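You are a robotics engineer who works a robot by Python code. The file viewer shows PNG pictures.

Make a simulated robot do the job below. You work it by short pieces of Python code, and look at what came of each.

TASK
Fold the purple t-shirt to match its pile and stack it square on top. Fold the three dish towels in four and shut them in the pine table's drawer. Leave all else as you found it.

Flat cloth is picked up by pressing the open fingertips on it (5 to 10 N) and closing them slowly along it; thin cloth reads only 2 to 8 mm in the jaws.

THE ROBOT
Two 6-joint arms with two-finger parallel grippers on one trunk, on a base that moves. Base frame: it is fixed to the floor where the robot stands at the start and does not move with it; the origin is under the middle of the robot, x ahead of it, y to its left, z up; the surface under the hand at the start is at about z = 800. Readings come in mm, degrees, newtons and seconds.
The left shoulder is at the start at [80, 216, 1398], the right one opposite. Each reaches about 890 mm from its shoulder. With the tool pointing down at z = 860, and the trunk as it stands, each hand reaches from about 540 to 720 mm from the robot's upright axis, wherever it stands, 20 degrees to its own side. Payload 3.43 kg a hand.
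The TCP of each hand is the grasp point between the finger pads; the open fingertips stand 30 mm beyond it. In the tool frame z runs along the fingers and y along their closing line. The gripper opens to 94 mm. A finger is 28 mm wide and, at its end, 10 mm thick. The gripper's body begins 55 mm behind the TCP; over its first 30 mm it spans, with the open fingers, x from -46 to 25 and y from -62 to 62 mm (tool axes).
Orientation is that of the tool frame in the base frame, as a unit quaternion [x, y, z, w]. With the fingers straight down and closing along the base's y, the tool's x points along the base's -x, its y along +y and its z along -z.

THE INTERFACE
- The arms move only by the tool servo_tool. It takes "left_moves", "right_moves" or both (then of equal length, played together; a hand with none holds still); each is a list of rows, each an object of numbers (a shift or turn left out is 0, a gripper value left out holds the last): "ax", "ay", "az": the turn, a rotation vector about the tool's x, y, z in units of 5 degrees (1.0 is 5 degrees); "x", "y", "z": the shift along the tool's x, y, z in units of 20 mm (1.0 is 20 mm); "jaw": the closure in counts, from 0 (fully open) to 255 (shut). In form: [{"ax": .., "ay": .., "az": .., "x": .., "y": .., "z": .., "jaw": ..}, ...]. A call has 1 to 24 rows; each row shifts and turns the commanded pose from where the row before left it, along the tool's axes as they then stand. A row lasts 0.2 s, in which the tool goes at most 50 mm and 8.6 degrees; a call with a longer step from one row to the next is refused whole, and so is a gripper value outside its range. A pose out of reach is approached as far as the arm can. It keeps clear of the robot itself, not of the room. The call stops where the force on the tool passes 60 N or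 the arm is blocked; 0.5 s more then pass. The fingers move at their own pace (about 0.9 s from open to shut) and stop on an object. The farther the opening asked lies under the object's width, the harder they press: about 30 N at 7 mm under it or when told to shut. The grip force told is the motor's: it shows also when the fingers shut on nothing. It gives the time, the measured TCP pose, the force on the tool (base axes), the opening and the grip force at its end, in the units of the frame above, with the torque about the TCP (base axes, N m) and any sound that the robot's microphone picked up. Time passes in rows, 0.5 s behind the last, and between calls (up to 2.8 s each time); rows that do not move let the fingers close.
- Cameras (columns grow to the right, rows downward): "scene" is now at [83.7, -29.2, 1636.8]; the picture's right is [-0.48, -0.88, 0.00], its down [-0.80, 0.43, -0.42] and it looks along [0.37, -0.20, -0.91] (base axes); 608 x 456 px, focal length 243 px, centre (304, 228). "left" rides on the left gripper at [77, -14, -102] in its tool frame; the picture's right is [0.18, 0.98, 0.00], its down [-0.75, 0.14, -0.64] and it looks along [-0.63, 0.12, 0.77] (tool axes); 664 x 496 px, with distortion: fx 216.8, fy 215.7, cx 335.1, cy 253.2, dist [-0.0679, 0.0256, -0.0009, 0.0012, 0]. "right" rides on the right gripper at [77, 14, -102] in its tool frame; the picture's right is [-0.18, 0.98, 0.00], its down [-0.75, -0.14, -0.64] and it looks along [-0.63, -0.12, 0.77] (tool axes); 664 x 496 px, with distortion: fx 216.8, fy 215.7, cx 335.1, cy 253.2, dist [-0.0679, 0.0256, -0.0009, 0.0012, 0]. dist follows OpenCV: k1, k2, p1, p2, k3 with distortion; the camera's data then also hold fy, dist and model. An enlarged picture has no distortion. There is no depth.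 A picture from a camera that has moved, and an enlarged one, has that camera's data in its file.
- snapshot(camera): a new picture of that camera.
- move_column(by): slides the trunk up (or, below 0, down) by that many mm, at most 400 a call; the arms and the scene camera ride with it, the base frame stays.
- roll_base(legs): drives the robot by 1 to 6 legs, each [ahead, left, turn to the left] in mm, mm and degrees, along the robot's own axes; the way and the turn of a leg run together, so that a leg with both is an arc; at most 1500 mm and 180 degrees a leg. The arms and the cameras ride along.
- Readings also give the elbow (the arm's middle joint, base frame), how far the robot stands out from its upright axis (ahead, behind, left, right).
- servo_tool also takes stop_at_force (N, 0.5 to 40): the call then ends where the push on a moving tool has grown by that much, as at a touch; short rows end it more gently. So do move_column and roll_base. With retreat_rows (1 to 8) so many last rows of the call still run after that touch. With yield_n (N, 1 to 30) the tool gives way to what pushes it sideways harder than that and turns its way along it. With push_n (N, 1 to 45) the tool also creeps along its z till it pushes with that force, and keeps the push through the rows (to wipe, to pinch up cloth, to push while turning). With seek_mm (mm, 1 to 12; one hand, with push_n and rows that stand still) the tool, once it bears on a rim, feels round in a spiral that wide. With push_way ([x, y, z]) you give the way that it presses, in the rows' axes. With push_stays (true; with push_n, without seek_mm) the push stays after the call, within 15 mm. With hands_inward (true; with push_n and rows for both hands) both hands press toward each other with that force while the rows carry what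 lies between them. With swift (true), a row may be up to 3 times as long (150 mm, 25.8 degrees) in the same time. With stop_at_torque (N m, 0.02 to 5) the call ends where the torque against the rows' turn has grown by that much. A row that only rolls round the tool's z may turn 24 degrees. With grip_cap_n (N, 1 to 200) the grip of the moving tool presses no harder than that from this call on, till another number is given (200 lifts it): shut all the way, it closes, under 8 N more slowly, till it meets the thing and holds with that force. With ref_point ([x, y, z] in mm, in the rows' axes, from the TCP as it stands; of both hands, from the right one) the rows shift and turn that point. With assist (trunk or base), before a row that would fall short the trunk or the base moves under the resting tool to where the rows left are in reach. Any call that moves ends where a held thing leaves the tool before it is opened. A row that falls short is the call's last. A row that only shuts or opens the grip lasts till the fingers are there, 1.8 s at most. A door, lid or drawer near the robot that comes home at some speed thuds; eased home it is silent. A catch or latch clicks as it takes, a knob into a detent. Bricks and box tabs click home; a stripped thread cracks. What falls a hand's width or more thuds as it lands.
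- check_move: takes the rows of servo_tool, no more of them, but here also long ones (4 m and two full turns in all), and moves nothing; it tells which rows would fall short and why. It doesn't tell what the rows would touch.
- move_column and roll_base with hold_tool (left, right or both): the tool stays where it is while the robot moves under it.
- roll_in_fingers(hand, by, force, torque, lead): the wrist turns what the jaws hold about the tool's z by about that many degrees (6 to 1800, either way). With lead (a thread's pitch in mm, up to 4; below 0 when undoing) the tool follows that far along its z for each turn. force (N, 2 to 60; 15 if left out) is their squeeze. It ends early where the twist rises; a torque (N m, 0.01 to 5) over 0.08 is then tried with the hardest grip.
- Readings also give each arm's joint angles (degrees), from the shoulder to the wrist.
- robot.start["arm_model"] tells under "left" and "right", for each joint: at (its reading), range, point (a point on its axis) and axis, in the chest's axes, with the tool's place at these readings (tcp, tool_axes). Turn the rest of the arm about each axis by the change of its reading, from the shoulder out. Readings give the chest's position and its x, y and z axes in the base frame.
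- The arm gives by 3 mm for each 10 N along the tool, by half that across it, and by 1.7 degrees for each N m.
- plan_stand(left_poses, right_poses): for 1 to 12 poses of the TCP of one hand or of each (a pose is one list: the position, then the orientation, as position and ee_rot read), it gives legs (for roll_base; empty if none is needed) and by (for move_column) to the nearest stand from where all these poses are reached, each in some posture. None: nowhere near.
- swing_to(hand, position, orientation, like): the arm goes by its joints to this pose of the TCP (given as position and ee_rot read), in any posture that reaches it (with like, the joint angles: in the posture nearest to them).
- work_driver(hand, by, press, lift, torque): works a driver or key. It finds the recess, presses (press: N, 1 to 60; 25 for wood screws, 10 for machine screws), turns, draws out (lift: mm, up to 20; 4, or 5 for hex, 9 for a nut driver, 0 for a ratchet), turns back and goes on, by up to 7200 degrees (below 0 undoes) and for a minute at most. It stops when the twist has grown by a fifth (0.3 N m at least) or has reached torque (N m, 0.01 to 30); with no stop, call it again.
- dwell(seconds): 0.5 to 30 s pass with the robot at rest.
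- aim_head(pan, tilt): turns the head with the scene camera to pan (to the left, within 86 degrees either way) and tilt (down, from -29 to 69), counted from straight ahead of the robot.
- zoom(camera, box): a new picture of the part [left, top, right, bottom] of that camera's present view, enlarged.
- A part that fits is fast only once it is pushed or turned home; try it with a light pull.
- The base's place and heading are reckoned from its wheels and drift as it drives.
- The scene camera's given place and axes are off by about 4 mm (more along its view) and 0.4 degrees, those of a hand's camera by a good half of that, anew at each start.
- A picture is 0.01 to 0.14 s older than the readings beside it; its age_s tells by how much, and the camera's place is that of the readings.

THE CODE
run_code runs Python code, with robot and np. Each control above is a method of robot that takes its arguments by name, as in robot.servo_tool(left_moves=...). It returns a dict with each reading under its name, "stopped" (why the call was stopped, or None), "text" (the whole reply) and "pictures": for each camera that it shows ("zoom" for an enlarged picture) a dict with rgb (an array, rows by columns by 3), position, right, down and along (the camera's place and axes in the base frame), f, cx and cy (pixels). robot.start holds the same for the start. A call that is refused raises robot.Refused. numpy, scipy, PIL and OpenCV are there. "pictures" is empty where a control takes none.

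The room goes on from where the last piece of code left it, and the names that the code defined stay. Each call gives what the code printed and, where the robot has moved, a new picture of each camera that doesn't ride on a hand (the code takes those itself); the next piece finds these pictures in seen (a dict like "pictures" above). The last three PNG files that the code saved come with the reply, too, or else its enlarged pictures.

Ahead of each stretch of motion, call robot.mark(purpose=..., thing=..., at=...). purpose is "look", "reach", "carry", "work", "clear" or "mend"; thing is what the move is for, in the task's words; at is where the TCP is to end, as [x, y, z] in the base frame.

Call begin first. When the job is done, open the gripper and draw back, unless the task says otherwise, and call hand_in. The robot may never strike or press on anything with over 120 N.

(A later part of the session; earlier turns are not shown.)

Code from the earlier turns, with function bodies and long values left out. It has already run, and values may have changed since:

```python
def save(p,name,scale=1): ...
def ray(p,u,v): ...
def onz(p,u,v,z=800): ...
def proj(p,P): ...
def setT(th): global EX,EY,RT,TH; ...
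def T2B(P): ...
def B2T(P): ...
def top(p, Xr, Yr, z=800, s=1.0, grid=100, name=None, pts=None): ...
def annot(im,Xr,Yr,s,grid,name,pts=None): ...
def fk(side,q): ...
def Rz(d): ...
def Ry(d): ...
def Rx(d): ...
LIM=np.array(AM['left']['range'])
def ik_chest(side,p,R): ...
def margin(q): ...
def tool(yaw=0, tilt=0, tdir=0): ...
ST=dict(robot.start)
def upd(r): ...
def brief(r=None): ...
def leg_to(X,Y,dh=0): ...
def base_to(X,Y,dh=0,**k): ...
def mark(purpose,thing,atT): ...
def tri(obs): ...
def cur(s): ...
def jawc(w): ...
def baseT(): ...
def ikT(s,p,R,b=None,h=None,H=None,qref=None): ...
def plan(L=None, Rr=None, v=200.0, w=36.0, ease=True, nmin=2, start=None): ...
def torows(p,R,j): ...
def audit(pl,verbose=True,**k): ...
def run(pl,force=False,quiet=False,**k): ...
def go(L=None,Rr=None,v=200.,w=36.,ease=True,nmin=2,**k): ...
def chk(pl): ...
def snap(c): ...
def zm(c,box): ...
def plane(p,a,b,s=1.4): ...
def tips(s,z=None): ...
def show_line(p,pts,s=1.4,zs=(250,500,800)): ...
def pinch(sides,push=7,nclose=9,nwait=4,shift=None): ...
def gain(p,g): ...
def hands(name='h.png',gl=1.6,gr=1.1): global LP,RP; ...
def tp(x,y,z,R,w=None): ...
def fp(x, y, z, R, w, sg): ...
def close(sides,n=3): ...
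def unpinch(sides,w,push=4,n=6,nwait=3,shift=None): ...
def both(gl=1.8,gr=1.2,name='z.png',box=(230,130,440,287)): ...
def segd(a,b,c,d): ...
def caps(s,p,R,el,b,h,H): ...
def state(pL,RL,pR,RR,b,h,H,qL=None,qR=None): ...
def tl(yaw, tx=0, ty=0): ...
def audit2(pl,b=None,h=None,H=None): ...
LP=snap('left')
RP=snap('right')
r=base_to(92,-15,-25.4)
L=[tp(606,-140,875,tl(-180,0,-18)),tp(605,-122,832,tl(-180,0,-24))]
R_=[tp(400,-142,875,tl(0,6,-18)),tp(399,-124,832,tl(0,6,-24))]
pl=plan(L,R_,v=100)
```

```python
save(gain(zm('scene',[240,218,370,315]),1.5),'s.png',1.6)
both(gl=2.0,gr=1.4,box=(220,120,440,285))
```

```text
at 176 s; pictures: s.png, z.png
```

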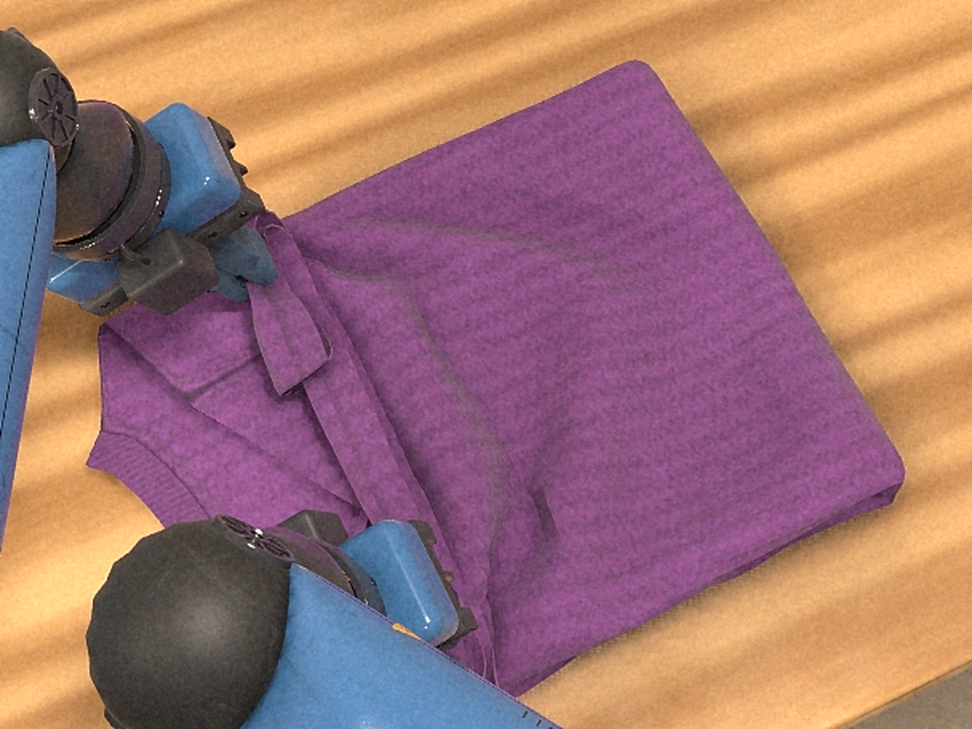

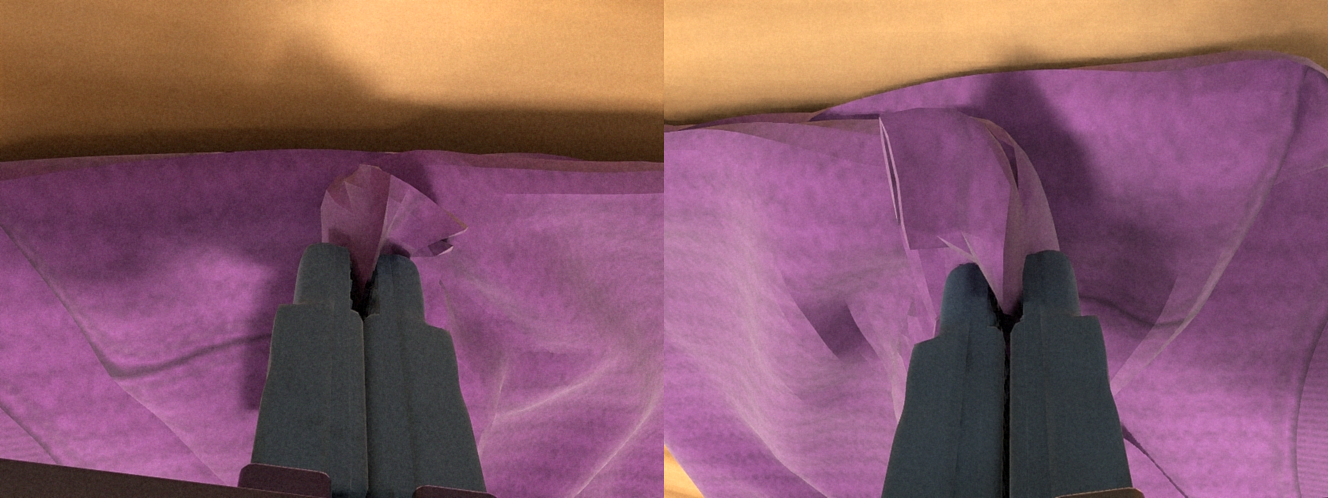

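```python
L=[tp(605,-120,838,tl(-180,0,-19),16),tp(605,-100,842,tl(-180,0,-12),34),tp(604,-92,862,tl(-178,0,-7),36),tp(604,-110,905,tl(-170,4,0),40)]
R_=[tp(399,-124,841,tl(0,6,-18),16),tp(399,-104,845,tl(0,6,-11),34),tp(399,-98,865,tl(0,6,-6),36),tp(405,-130,905,tl(0,8,0),40)]
pl=plan(L,R_,v=80,w=25); audit(pl); audit2(pl); chk(pl)
```

```text
audit left rows 8 margin (np.float64(13.0), 8, array([ -13.,   11.,    0.,   94.,   -3., -102., -132.])) elbow z 1084 jump 5 end q [ -13.   11.    0.   94.   -3. -102. -132.]
 audit right rows 8 margin (np.float64(14.8), 8, array([ -45.,   -5.,    0.,  113.,   -3., -100.,   19.])) elbow z 1076 jump 4 end q [ -45.   -5.    0.  113.   -3. -100.   19.]
 clearance [26, 30, 32, 35, 41, 44, 49, 56, 59]
every row is in reach
at 179 s; pictures: scene
```

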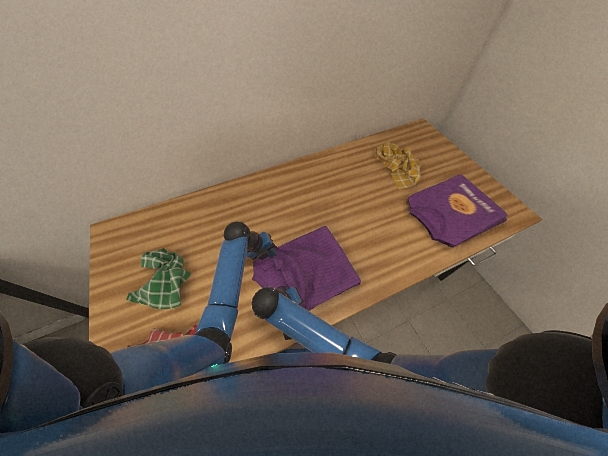

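```python
mark('clear','purple t-shirt',L[-1][0]); run(pl)
hands()
Z=zm('scene',[240,218,370,315]); save(gain(Z,1.5),'s.png',1.6)
```

```text
t 181.6 stopped None base(T) [93.2 -8.5] -25.2 H 1440.4
  left T [ 601.8 -110.7  934.4] F [ 0.8  0.9 -0.8] w 41.3 gf 0.0 q [-13.0, 10.8, 0.0, 94.4, -2.7, -102.2, -132.7]
  right T [ 400.4 -130.5  935.5] F [-0.2  0.1  0.3] w 38.5 gf 0.1 q [-45.7, -5.0, 0.0, 112.9, -2.9, -100.5, 20.1]
  > left joints allow a turn about the tool's z of: [40.0, -300.0]
  > right joints allow a turn about the tool's z of: [150.0, -190.0]
  err left [-0.1 -0.7 -0.5] 0.2
  err right [-0.5 -0.5  0.8] 0.1
at 182 s; pictures: scene, h.png, s.png
```

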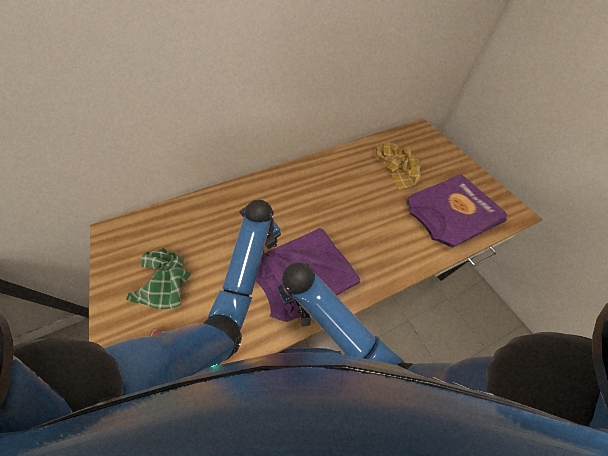

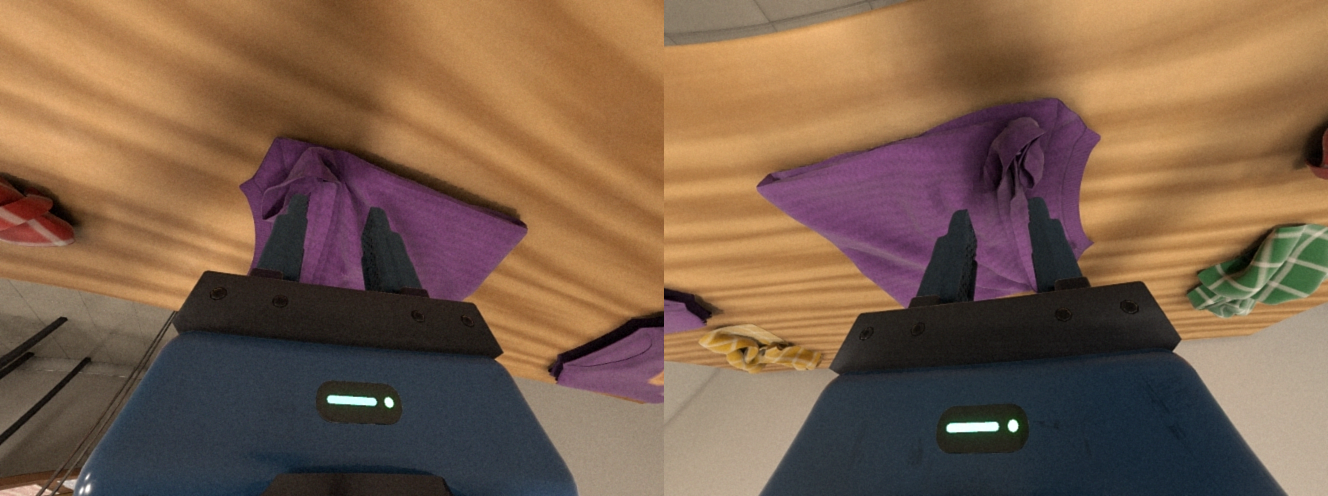

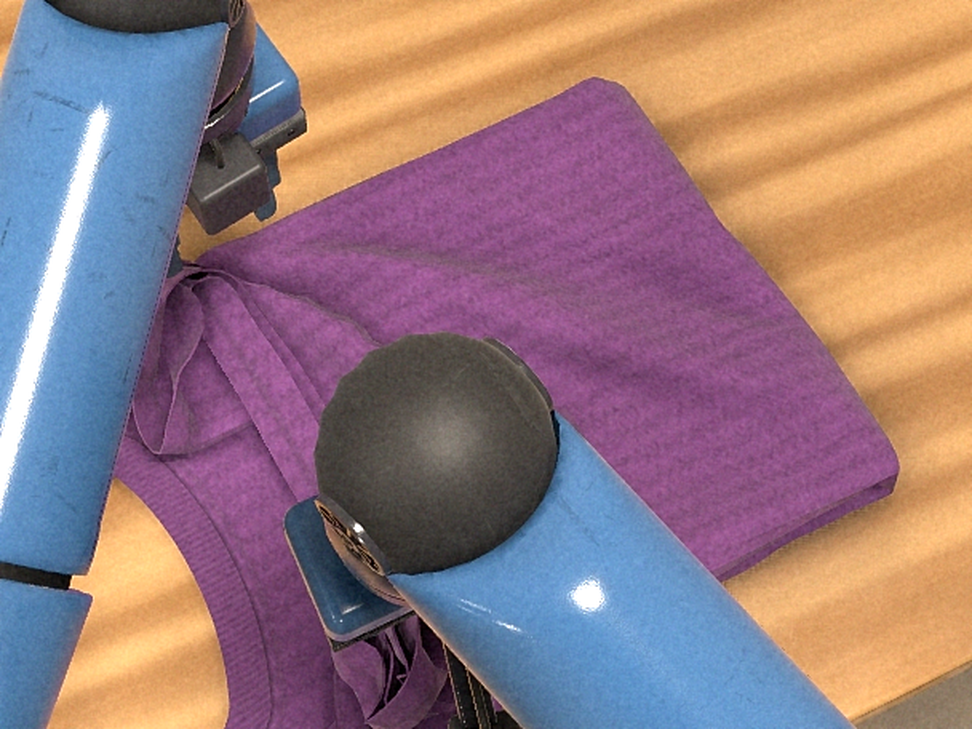

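```python
from scipy.optimize import minimize
def pairpose(c,phi,d,prm):
    bL,aL,bR,aR=prm; n=np.array([np.cos(np.radians(phi)),np.sin(np.radians(phi)),0]); l=np.array([-n[1],n[0],0]); out=[]
    for sg,b_,a_,yaw in ((1,bL,aL,phi-90),(-1,bR,aR,phi+90)):
        t=b_*n+a_*l; q=np.array(c,float)+sg*d/2*l
        out.append(tp(q[0],q[1],q[2],tl(yaw,t[0],t[1]))[:2])
    return out
def softq(s,p,R,b,h,H):
    sg=1 if s=='left' else -1; C=Rz(h); W=C.T@(p-205*R[:,2]-[b[0],b[1],H])-[79.8,215.7*sg,0]; D=np.linalg.norm(W)
    if D>676: return None,None,D-676
    q,el=ikT(s,p,R,b,h,H,np.array([0,0,0,90,0,-90,0])); return q,el,0
def viol(poses,b,h,H,cmin=36):
    v=0; cs=[]
    for s,(p,R) in zip(('left','right'),poses):
        q,el,o=softq(s,p,R,b,h,H)
        if q is None: v+=10+o; cs.append(None); continue
        m=np.minimum(q-LIM[:,0],LIM[:,1]-q); m[2]=99; v+=np.maximum(0,4-m).sum()
        e=Rz(h).T@(el-[b[0],b[1],H]); v+=max(0,185-np.hypot(max(e[0]-40,0),e[1]))/3
        cs.append(caps(s,p,R,el,b,h,H))
    if cs[0] is not None and cs[1] is not None:
        v+=max(0,cmin-min(segd(x[0],x[1],y[0],y[1])-x[2]-y[2] for x in cs[0] for y in cs[1]))/2
    return v
def solve(c,phi,d,b,h,H,b0=0,x0=None,wb=1,wa=3):
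    f=lambda x: wb*((x[0]-b0)**2+(x[2]-b0)**2)+wa*(x[1]**2+x[3]**2)+1500*viol(pairpose(c,phi,d,x),b,h,H)
    best=None
    for s in ([x0] if x0 is not None else [])+[[25,0,25,0]]:
        s=np.array(s,float); r=minimize(f,s,method='Nelder-Mead',options=dict(maxfev=220,xatol=.5,fatol=5,initial_simplex=np.vstack([s,s+8*np.eye(4)])))
        if best is None or r.fun<best.fun: best=r
    return best.x,viol(pairpose(c,phi,d,best.x),b,h,H)
import time; t0=time.time()
for (b,h,H) in [((90,-520),25,1450),((70,-560),35,1450),((100,-500),20,1440)]:
    print('pick',b,h,H,round(viol(pairpose((503,-345,803),90,195,[0,0,0,0]),b,h,H),1))
b,h=(90,-520),25
for c,phi,H in [((503,-335,900),90,1450),((520,-330,1000),80,1450),((560,-330,1100),60,1505),((610,-330,1190),35,1505),((640,-300,1200),25,1505),((640,-330,1200),0,1505),((630,-400,1200),-20,1505)]:
    x,v=solve(c,phi,195,b,h,H); print(c,phi,x.round(),round(v,1))
print(time.time()-t0)
```

```text
pick (90, -520) 25 1450 0.0
pick (70, -560) 35 1450 0.0
pick (100, -500) 20 1440 0.0
(503, -335, 900) 90 [-0.  0. -0. -0.] 0.0
(520, -330, 1000) 80 [  3. -12.   6.  -1.] 0.0
(560, -330, 1100) 60 [23. -8. 14. -3.] 0.0
(610, -330, 1190) 35 [32. -4. 30.  0.] 0.0
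(640, -300, 1200) 25 [28. -3. 30.  0.] 0.0
(640, -330, 1200) 0 [24. -1. 35.  4.] 0.0
(630, -400, 1200) -20 [21.  2. 40. 11.] 0.0
1.0104591846466064
at 182 s; pictures: none, as the robot has not moved
```

```python
for b,h in [((0,-450),-40),((40,-520),-35),((-30,-520),-30),((30,-600),-30),((0,-680),-25)]:
    print(b,h)
    for c,phi,H,b0 in [((480,-700,1205),-88,1505,0),((482,-800,1130),-88,1505,0),((484,-900,1030),-88,1505,0),((484,-900,1030),-88,1400,0),((488,-1000,930),-88,1350,-10),((490,-1090,850),-88,1300,-20)]:
        x,v=solve(c,phi,195,b,h,H,b0=b0); print('  ',c,H,x.round(),round(v,1))
print('end stands')
for b,h,H in [((70,-850),-25,1400),((70,-900),-25,1400),((80,-930),-20,1380),((60,-900),-30,1440),((80,-980),-20,1420)]:
    print(b,h,H)
    for c,b0 in [((486,-960,970),0),((488,-1020,910),-20),((490,-1090,850),-40)]:
        x,v=solve(c,-88,195,b,h,H,b0=b0); print('  ',c,x.round(),round(v,1))
```

```text
(0, -450) -40
   (480, -700, 1205) 1505 [32.  7. 13. 32.] 0.0
   (482, -800, 1130) 1505 [ 5.  2. 20. 14.] 0.0
   (484, -900, 1030) 1505 [13.  3. -0.  0.] 0.0
   (484, -900, 1030) 1400 [ 4.  1. 20.  9.] 0.0
   (488, -1000, 930) 1350 [32. 10. -8. -0.] 0.0
   (490, -1090, 850) 1300 [55. 25. -5.  3.] 56.2
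(40, -520) -35
   (480, -700, 1205) 1505 [ 37.   8. -18.  34.] 0.0
   (482, -800, 1130) 1505 [16.  4. 18. 21.] 0.0
   (484, -900, 1030) 1505 [-1. -0.  5.  3.] 0.0
   (484, -900, 1030) 1400 [ 2. -0. 23. 15.] 0.0
   (488, -1000, 930) 1350 [13.  5.  9.  8.] 0.0
   (490, -1090, 850) 1300 [ 44.  19. -14.   4.] 0.0
(-30, -520) -30
   (480, -700, 1205) 1505 [31.  8.  9. 34.] 0.0
   (482, -800, 1130) 1505 [ 8.  3. 25. 16.] 0.0
   (484, -900, 1030) 1505 [13.  4.  1.  1.] 0.0
   (484, -900, 1030) 1400 [ 5.  1. 28. 10.] 0.0
   (488, -1000, 930) 1350 [30. 12.  1.  8.] 0.0
   (490, -1090, 850) 1300 [ 53.  29. -20.  -0.] 50.8
(30, -600) -30
   (480, -700, 1205) 1505 [ 35.  16. -40.  22.] 0.0
   (482, -800, 1130) 1505 [20.  6.  8. 24.] 0.0
   (484, -900, 1030) 1505 [0. 0. 4. 6.] 0.0
   (484, -900, 1030) 1400 [11. -0. 17. 21.] 0.0
   (488, -1000, 930) 1350 [ 3.  2. 10. 12.] 0.0
   (490, -1090, 850) 1300 [25. 12. -3.  9.] 0.0
(0, -680) -25
   (480, -700, 1205) 1505 [ 41.  14. -40.  14.] 0.0
   (482, -800, 1130) 1505 [ 21.   7. -24.  18.] 0.0
   (484, -900, 1030) 1505 [ 0. -0.  0.  6.] 0.0
   (484, -900, 1030) 1400 [13.  4.  5. 25.] 0.0
   (488, -1000, 930) 1350 [-6.  2.  7. 15.] 0.0
   (490, -1090, 850) 1300 [15.  9. -4. 11.] 0.0
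end stands
(70, -850) -25 1400
   (486, -960, 970) [27.  1.  9. 19.] 0.0
   (488, -1020, 910) [ -9.   4. -19.   3.] 0.0
   (490, -1090, 850) [-21.   5. -37.  -1.] 0.0
(70, -900) -25 1400
   (486, -960, 970) [27.  2.  7. 20.] 0.0
   (488, -1020, 910) [ -5.   4. -24.  -0.] 0.0
   (490, -1090, 850) [-29.   2. -40.  -0.] 0.0
(80, -930) -20 1380
   (486, -960, 970) [ 20.   9. -20.  10.] 0.0
   (488, -1020, 910) [ -2.   9. -21.   2.] 0.0
   (490, -1090, 850) [-35.   2. -39.   1.] 0.0
(60, -900) -30 1440
   (486, -960, 970) [ 10.   3. -10.   6.] 0.0
   (488, -1020, 910) [-17.   2. -20.  -0.] 0.0
   (490, -1090, 850) [-26.   1. -41.   0.] 0.0
(80, -980) -20 1420
   (486, -960, 970) [ 18.   5. -17.   3.] 0.0
   (488, -1020, 910) [ -8.   4. -24.   0.] 0.0
   (490, -1090, 850) [-37.   1. -40.   0.] 0.0
at 182 s; pictures: none, as the robot has not moved
```

```python
mark('reach','purple t-shirt',[405,-345,880])
r=base_to(90,-520,25); brief(r)
Z=zm('scene',[170,170,390,335]); save(gain(Z,1.4),'s.png',1.6)
hands()
top(gain(snap('scene'),1.3),(280,720),(-550,150),z=815,s=1.5,grid=50,name='t0.png');
```

```text
t 185.3 stopped None base(T) [  91.9 -536.2] 27.6 H 1440.4
  left T [ 478.4 -187.4  934.2] F [-0.   1.2 -0.4] w 41.3 gf 0.0 q [-12.9, 10.8, 0.0, 94.4, -2.7, -102.2, -132.7]
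  right T [ 371.9 -359.4  935.3] F [ 1.8 -0.4  0.4] w 38.5 gf 0.1 q [-45.8, -4.9, 0.0, 112.8, -2.9, -100.4, 20.1]
at 185 s; pictures: scene, s.png, h.png, t0.png
```

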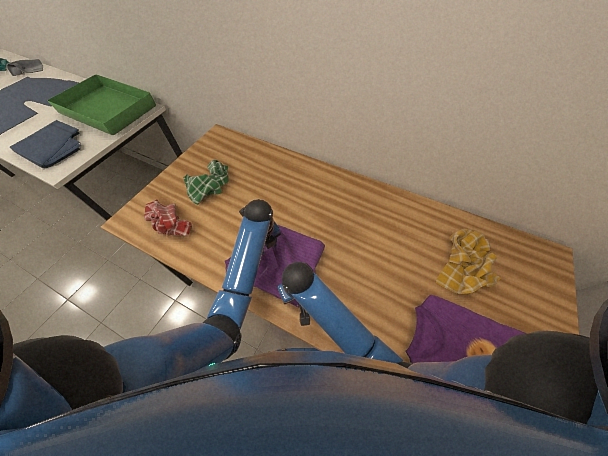

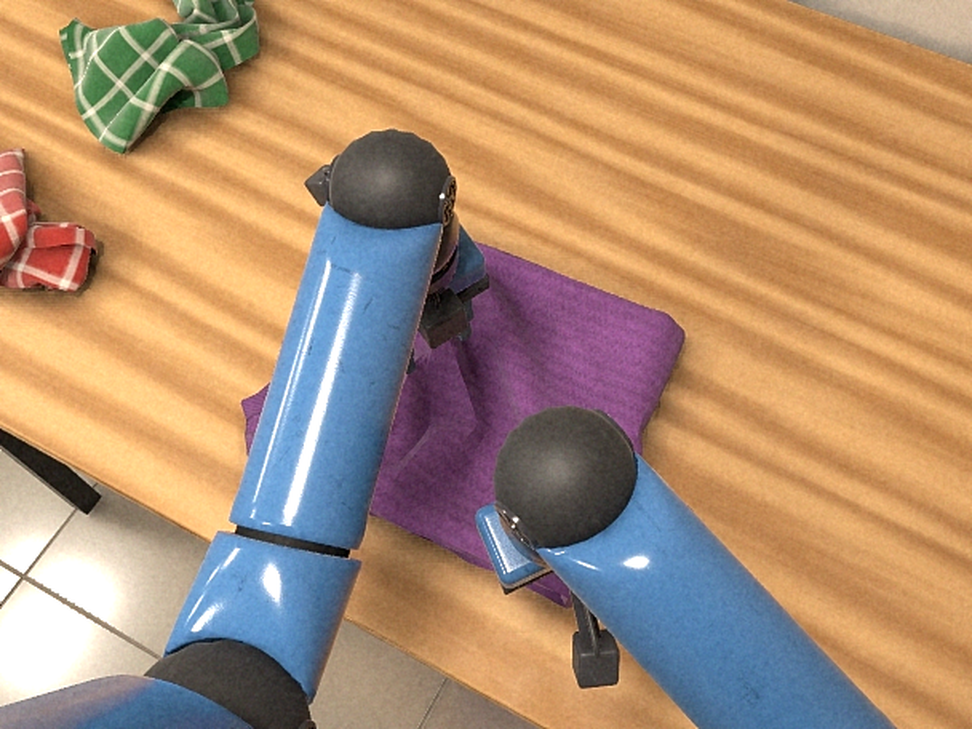

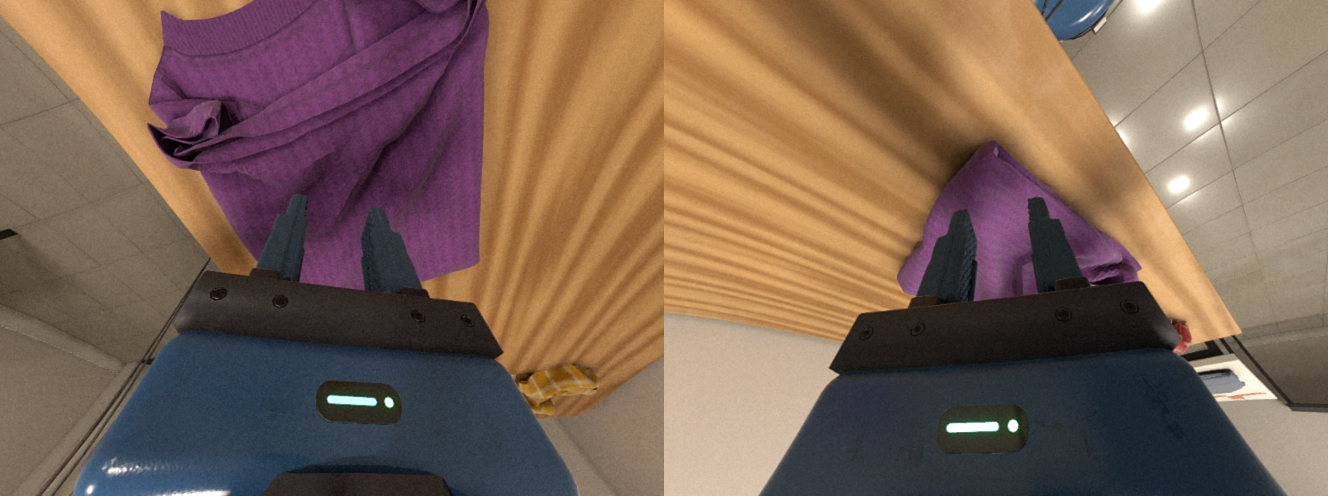

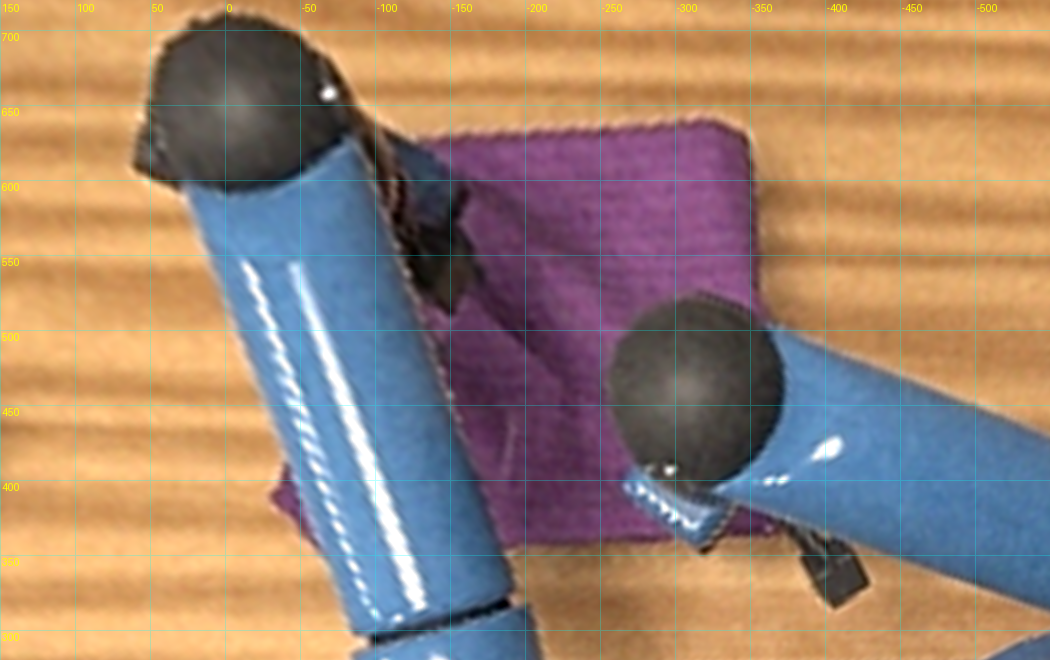

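```python
save(gain(zm('left',[130,0,510,284]),1.9),'l.png',1.6)
top(gain(LP,1.9),(300,700),(-420,30),z=818,s=2.0,grid=50,name='t0.png');
```

```text
at 185 s; pictures: l.png, t0.png
```

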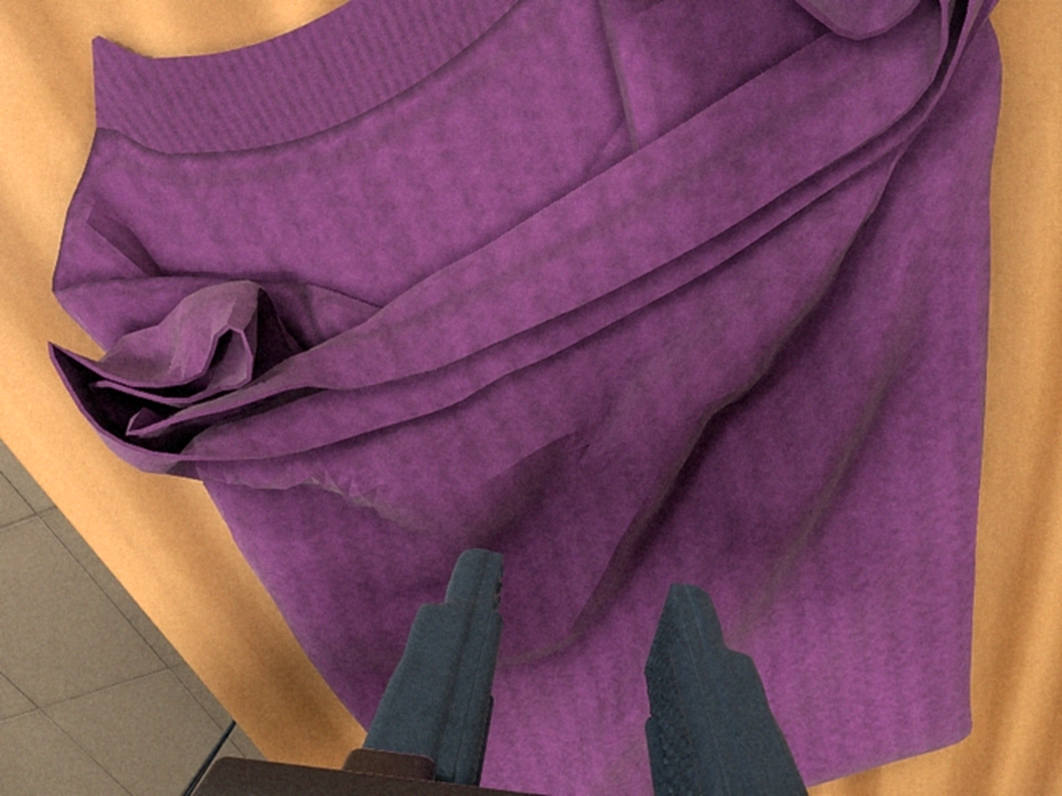

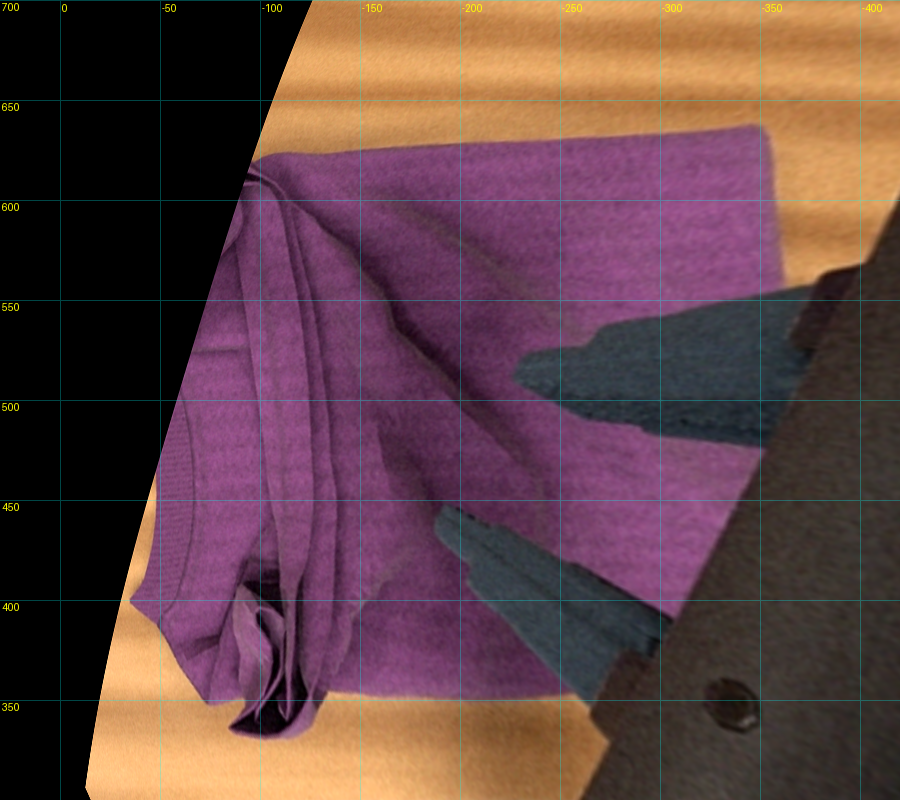

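```python
L=[tp(420,-215,905,tl(-45,4,0),38),tp(400,-345,858,tl(2),38)]; R_=[tp(560,-400,905,tl(135,4,0),38),tp(598,-331,858,tl(182),38)]
pl=plan(L,R_); audit(pl); audit2(pl); chk(pl)
```

```text
audit left rows 20 margin (np.float64(10.9), 9, array([ -11.,    3.,    0.,  104.,    0., -104.,  -83.])) elbow z 1077 jump 11 end q [ -34.   -3.    0.  102.    0. -100.    8.]
 audit right rows 20 margin (np.float64(11.4), 10, array([ -20.,    5.,    0.,  101.,   -2., -104.,  -70.])) elbow z 1076 jump 11 end q [ -19.   23.    0.   69.   -0.  -92. -135.]
 clearance [56, 64, 78, 91, 100, 102, 106, 110, 115, 120, 125, 130, 133, 134, 128, 119, 110, 98, 78, 56, 46]
every row is in reach
at 185 s; pictures: scene
```

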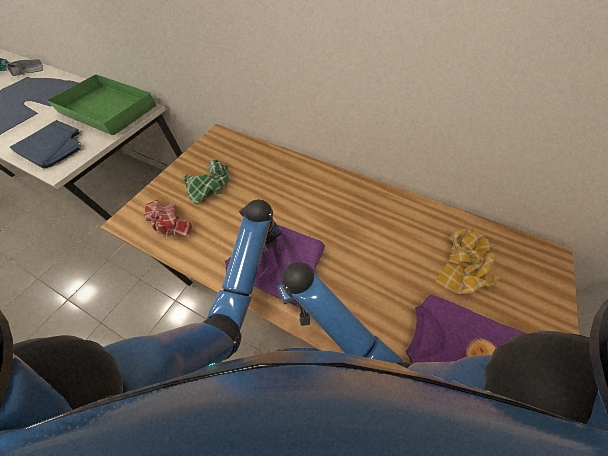

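```python
run(pl)
hands()
top(gain(LP,1.8),(320,520),(-450,-230),z=815,s=3,grid=50,name='l.png',pts=tips('left'))
top(gain(RP,1.3),(490,690),(-450,-230),z=815,s=3,grid=50,name='r.png',pts=tips('right'));
```

```text
t 189.7 stopped None base(T) [  92.1 -536.7] 27.6 H 1440.4
  left T [ 401.1 -346.3  888.1] F [0.7 1.3 0.3] w 38.1 gf 0.0 q [-34.3, -2.6, 0.0, 102.2, 0.0, -99.7, 8.9]
  right T [ 598.5 -332.2  888.6] F [ 1.6 -0.5  0.4] w 38.5 gf 0.1 q [-19.3, 22.2, 0.0, 69.9, -0.1, -92.3, -135.1]
  > left joints allow a turn about the tool's z of: [180.0, -160.0]
  > right joints allow a turn about the tool's z of: [300.0, -30.0]
  err left [ 1.1 -1.3  0.1] 0.2
  err right [ 0.5 -1.2  0.6] 0.2
at 190 s; pictures: scene, h.png, l.png, r.png
```

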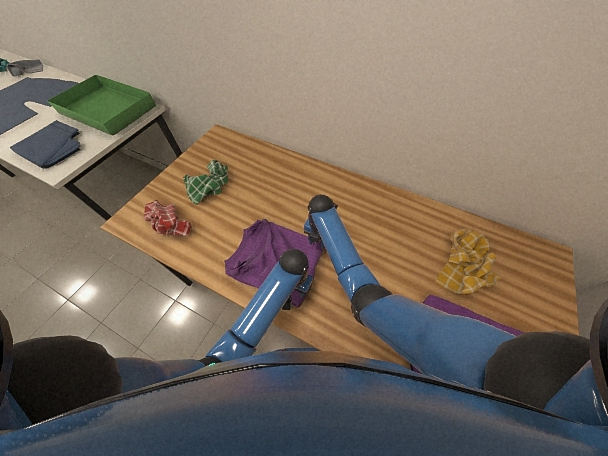

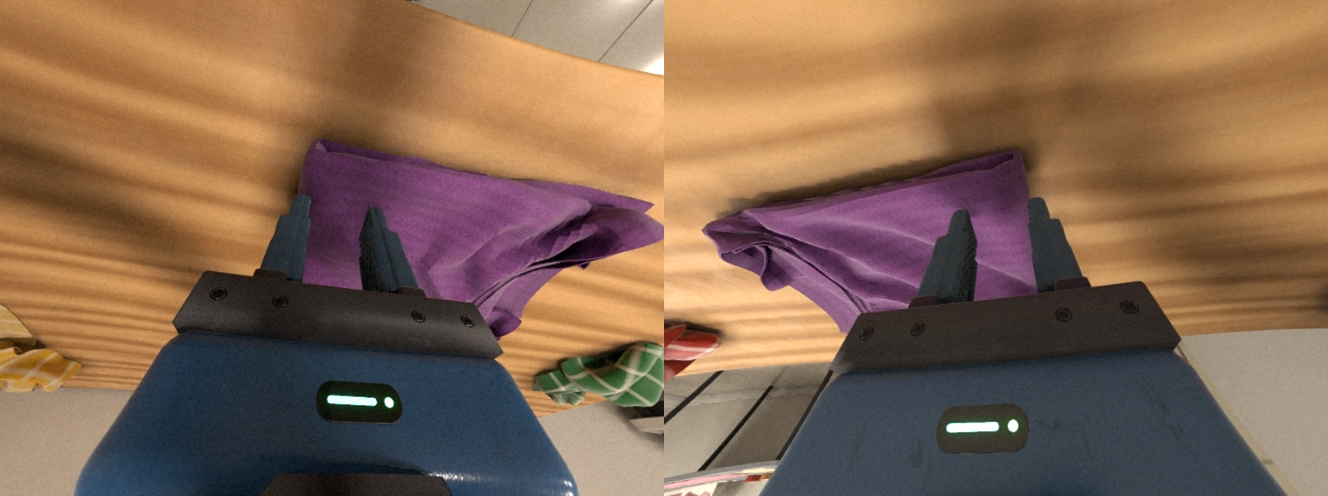

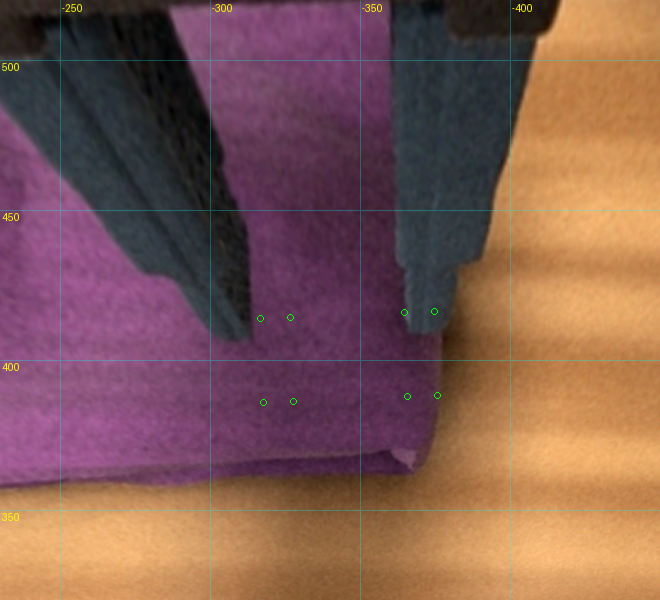

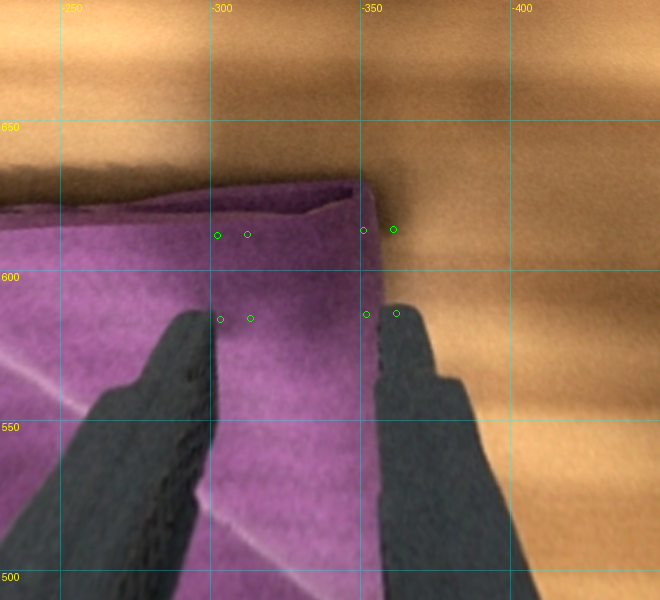

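```python
mark('reach','purple t-shirt',[406,-344,840])
go([tp(406,-343,816,tl(4),44)],[tp(592,-325,816,tl(184),44)],v=70,quiet=True)
pinch(['left','right'],push=8,nclose=9,nwait=5)
both(gl=2.0,gr=1.3,box=(220,110,440,275))
mark('carry','purple t-shirt',[406,-320,915])
go([tp(405,-340,830,tl(4)),tp(404,-322,885,tl(4))],[tp(593,-322,830,tl(184)),tp(594,-304,885,tl(184))],v=90)
both(gl=2.0,gr=1.3,box=(200,80,470,282),name='z2.png')
save(gain(zm('scene',[215,190,365,320]),1.4),'s.png',1.5)
```

```text
t 194.5 stopped stopped in row 9 (left hand): the held thing left the tool; the commanded pose is now the measured one base(T) [  92.1 -536.7] 27.6 H 1440.3
  left T [ 407.3 -343.   840. ] F [-0.2  0.8  3. ] w 23.1 gf 2.0 q [-33.5, -1.5, 0.0, 92.4, 0.2, -90.9, 9.7]
  right T [ 592.4 -324.3  840.2] F [ 0.4 -1.6  3.5] w 22.8 gf 2.2 q [-20.3, 23.9, 0.0, 58.4, 0.2, -82.1, -136.3]
  > left joints allow a turn about the tool's z of: [180.0, -160.0]
  > right joints allow a turn about the tool's z of: [300.0, -30.0]
  > stopped in row 9 (left hand): the held thing left the tool; the commanded pose is now the measured one
t 196.2 stopped None base(T) [  92.1 -536.7] 27.6 H 1440.4
  left T [ 403.6 -322.   913.8] F [ 1.3  0.5 -1.2] w 4.9 gf 29.6 q [-30.2, -2.2, 0.0, 106.4, -0.1, -104.2, 6.9]
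  right T [ 594.  -303.7  913.4] F [-0.6 -1.3  0.3] w 7.3 gf 15.9 q [-21.9, 25.1, 0.0, 69.8, -0.3, -94.8, -134.7]
  > left joints allow a turn about the tool's z of: [170.0, -160.0]
  > right joints allow a turn about the tool's z of: [300.0, -30.0]
  err left [-0.4 -0.  -1.2] 0.2
  err right [ 0.   0.3 -1.6] 0.3
at 197 s; pictures: scene, z.png, z2.png, s.png
```

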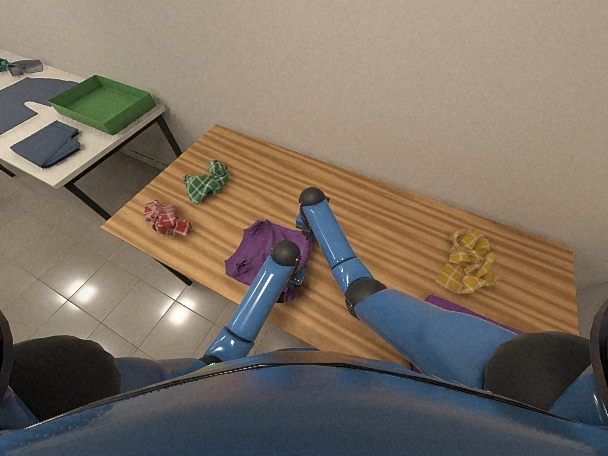

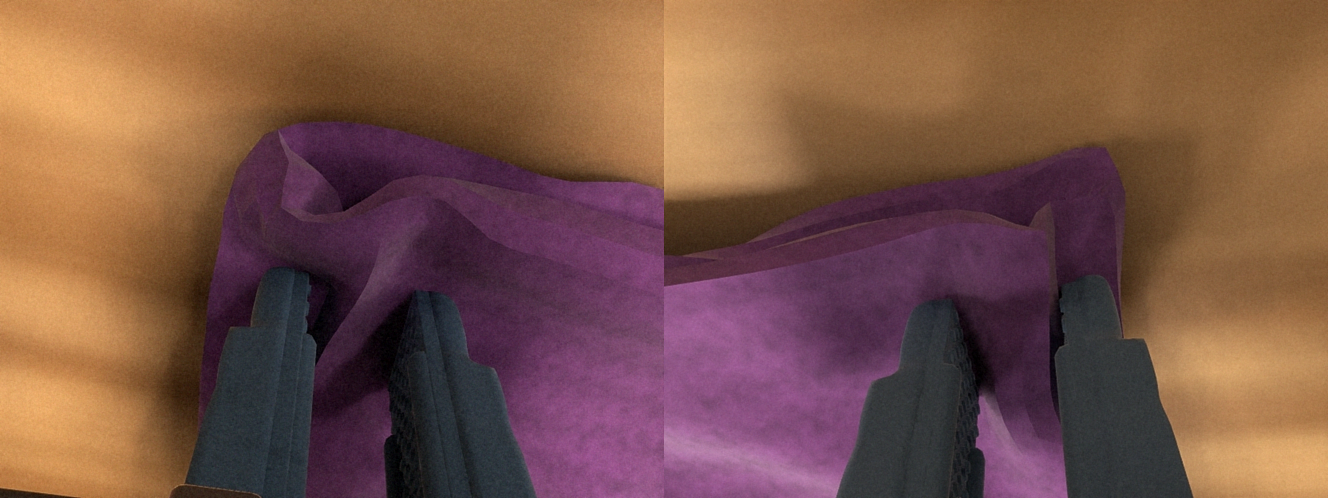

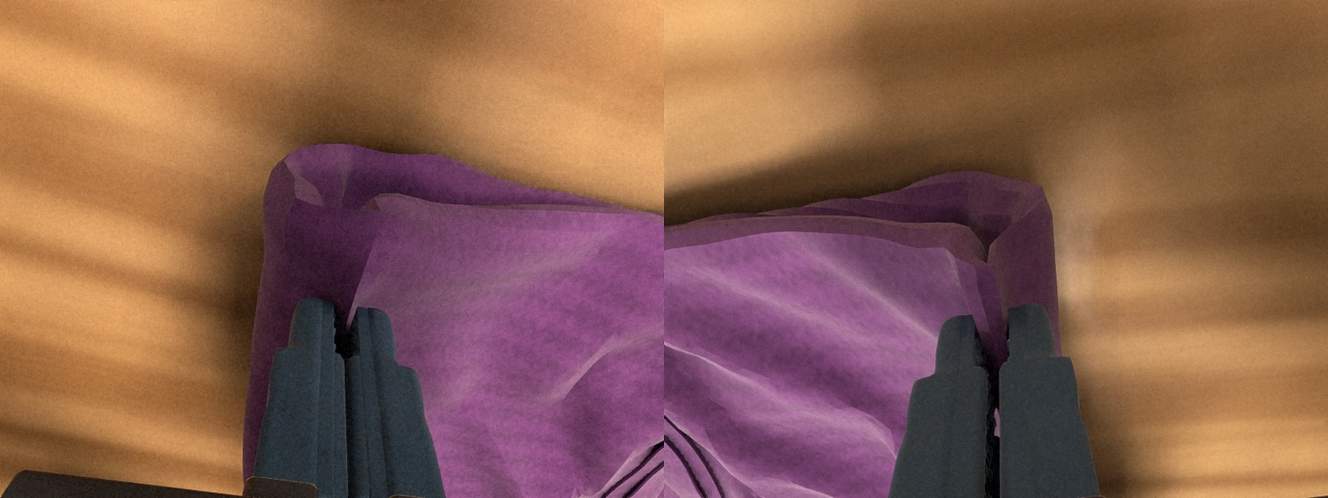

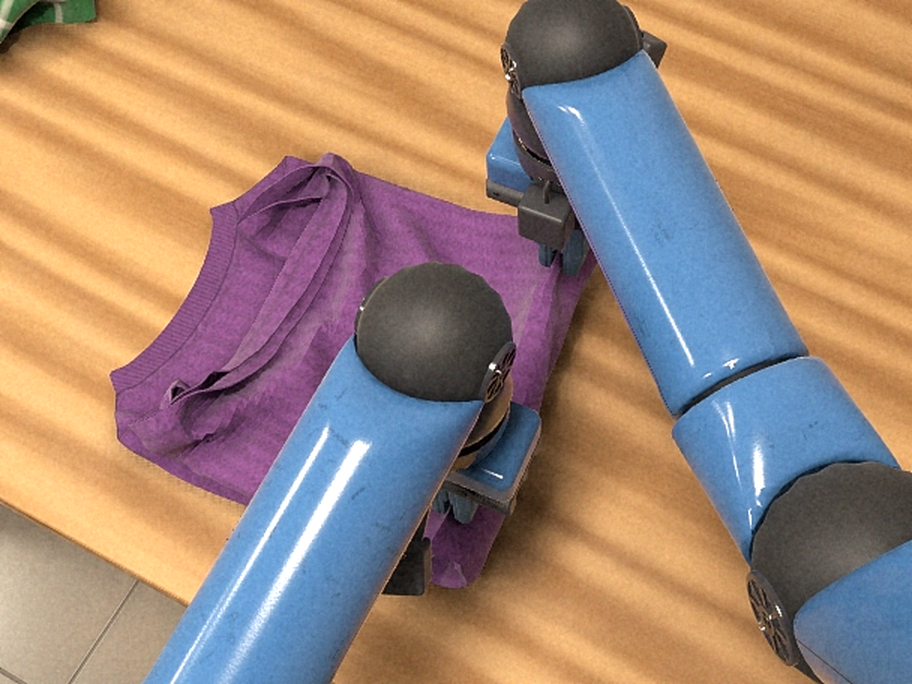

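```python
def pairwps(lst,d,b=None,h=None,H=None,x0=None):
    b0,h0=baseT(); b=b0 if b is None else b; h=h0 if h is None else h; H=ST['chest position'][2] if H is None else H
    L=[];R_=[]
    for e in lst:
        c,phi=e[0],e[1]; bb=e[2] if len(e)>2 else 0
        x,v=solve(c,phi,d,b,h,H,b0=bb,x0=x0); x0=x; print('  ',c,phi,x.round(),round(v,1))
        l,r=pairpose(c,phi,d,x); L.append(l); R_.append(r)
    return L,R_
mark('carry','purple t-shirt',[620,-245,1230])
r=upd(robot.move_column(by=64)); brief(r)
L,R_=pairwps([((520,-318,1020),85),((560,-328,1110),62),((610,-335,1188),35),((638,-345,1205),3)],190)
pl=plan(L,R_,v=130,w=25); audit(pl); audit2(pl); chk(pl)
```

```text
t 198.5 stopped None base(T) [  92.1 -536.7] 27.6 H 1504.5
  left T [ 403.5 -322.1  976.6] F [ 0.2  1.5 -1.7] w 4.9 gf 29.8 q [-30.2, -2.3, 0.0, 106.3, -0.1, -104.0, 6.9]
  right T [ 594.2 -303.5  976.6] F [-1.3 -0.1  0.3] w 7.3 gf 15.6 q [-21.9, 25.2, 0.0, 69.6, -0.2, -94.6, -134.7]
   (520, -318, 1020) 85 [ 0. -6.  2. -0.] 0.0
   (560, -328, 1110) 62 [ 18. -13.  14.  -7.] 0.0
   (610, -335, 1188) 35 [31. -4. 30. -0.] 0.0
   (638, -345, 1205) 3 [24.  0. 35.  6.] 0.0
 audit left rows 23 margin (np.float64(1.9), 13, array([ -29.,   13.,    0.,  124.,  -15., -113.,  -49.])) elbow z 1141 jump 5 end q [ -21.   33.    0.  103.    1. -111.  -93.]
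 audit right rows 23 margin (np.float64(2.6), 14, array([  -8.,   18.,    0.,  120.,    0., -112.,  -97.])) elbow z 1159 jump 5 end q [ -14.   13.    0.  132.  -18. -111.  -63.]
 clearance [42, 49, 62, 72, 75, 77, 79, 82, 86, 90, 95, 101, 103, 102, 101, 101, 99, 99, 98, 99, 99, 101, 104, 105]
every row is in reach
at 200 s; pictures: scene
```

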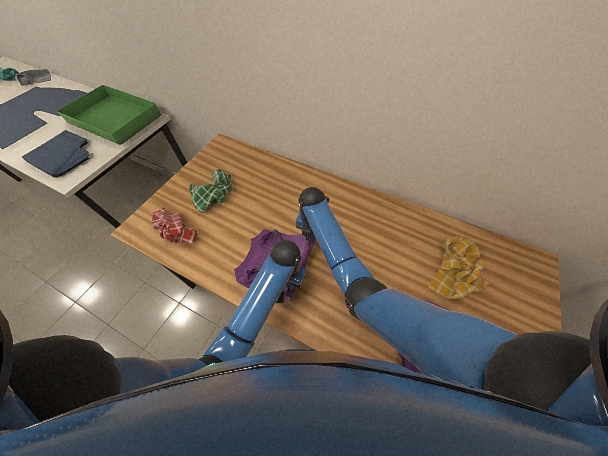

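```python
run(pl)
hands()
save(gain(zm('scene',[170,110,450,320]),1.4),'s.png',1.6)
```

```text
t 205.9 stopped None base(T) [  92.1 -536.7] 27.6 H 1504.4
  left T [ 621.2 -252.  1233.4] F [ 0.8  0.2 -0.7] w 4.5 gf 30.2 q [-21.6, 32.4, 0.0, 103.3, 1.2, -111.0, -92.5]
  right T [ 626.5 -444.9 1229.7] F [0.2 0.8 0.1] w 6.6 gf 12.6 q [-14.0, 12.6, 0.0, 132.1, -17.6, -111.7, -62.8]
  > left joints allow a turn about the tool's z of: [80.0, -260.0]
  > right joints allow a turn about the tool's z of: [230.0, -110.0]
  err left [ 0.5 -1.2  1.1] 0.5
  err right [ 0.7 -1.2  0.4] 0.4
at 207 s; pictures: scene, h.png, s.png
```

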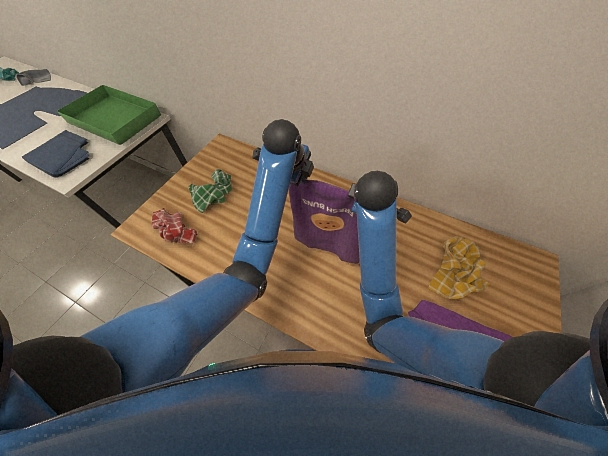

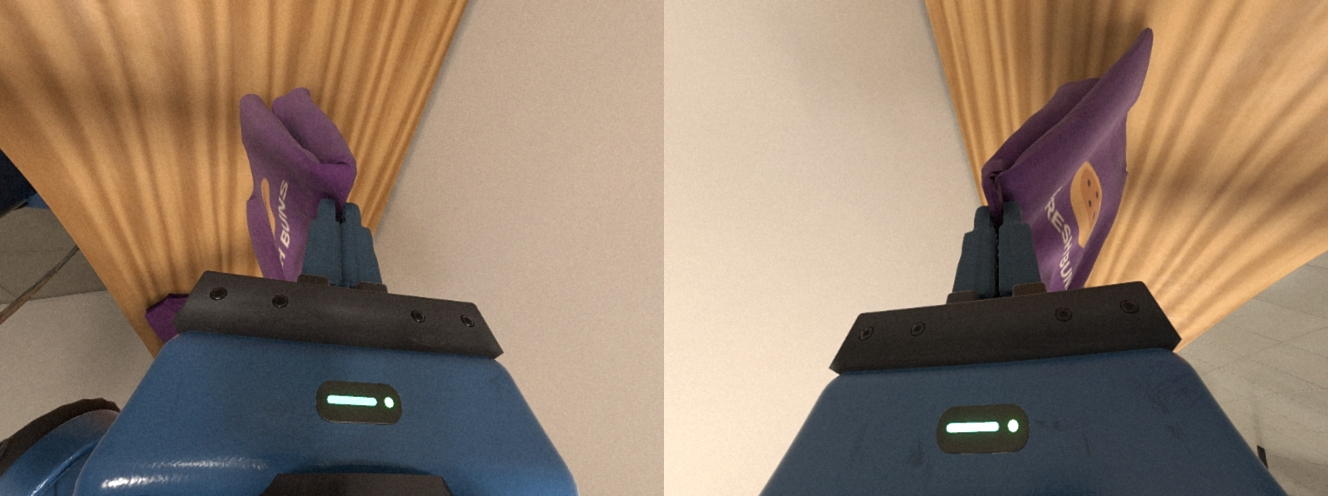

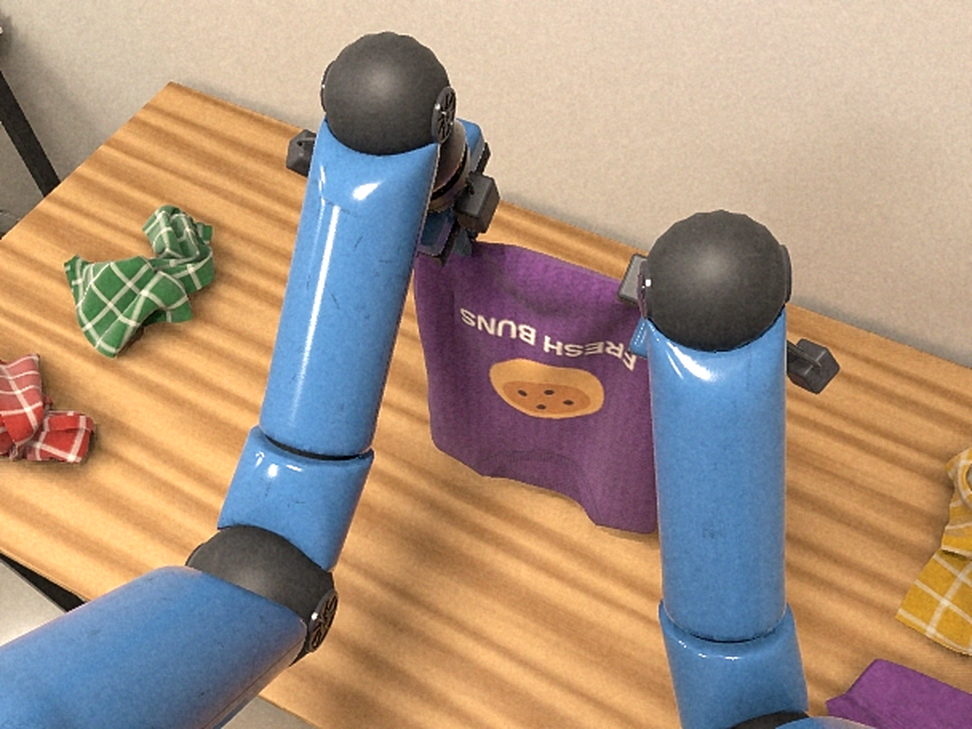

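```python
Z=zm('scene',[170,110,450,320])
print('right shoulder',tri([(Z,652/1.6,534/1.6),(RP,484,30)]),'left shoulder',tri([(Z,434/1.6,447/1.6),(LP,247,95)]))
print(leg_to(60,-120,-38))
mark('carry','purple t-shirt',[560,-480,1232])
r=base_to(60,-120,-38); brief(r)
r=upd(robot.dwell(seconds=1.0))
hands()
```

```text
right shoulder (array([ 625.3, -498.2,  858.5]), [0.9, 0.9]) left shoulder (array([ 618.9, -220.3,  846.4]), [2.8, 2.8])
[-73.65944936411871, 435.4622551960578, -65.6]
t 211.1 stopped None base(T) [  61.1 -114.3] -39.1 H 1504.4
  left T [ 531.7 -490.2 1233.6] F [-0.6 -0.5 -1.1] w 4.2 gf 30.0 q [-21.6, 32.4, 0.0, 103.4, 1.1, -111.1, -92.5]
  right T [ 356.9 -571.5 1229.9] F [-0.6  0.3  0.2] w 6.3 gf 12.1 q [-14.0, 12.6, 0.0, 132.1, -17.5, -111.7, -62.9]
  > cut short: leg 1
at 212 s; pictures: scene, h.png
```

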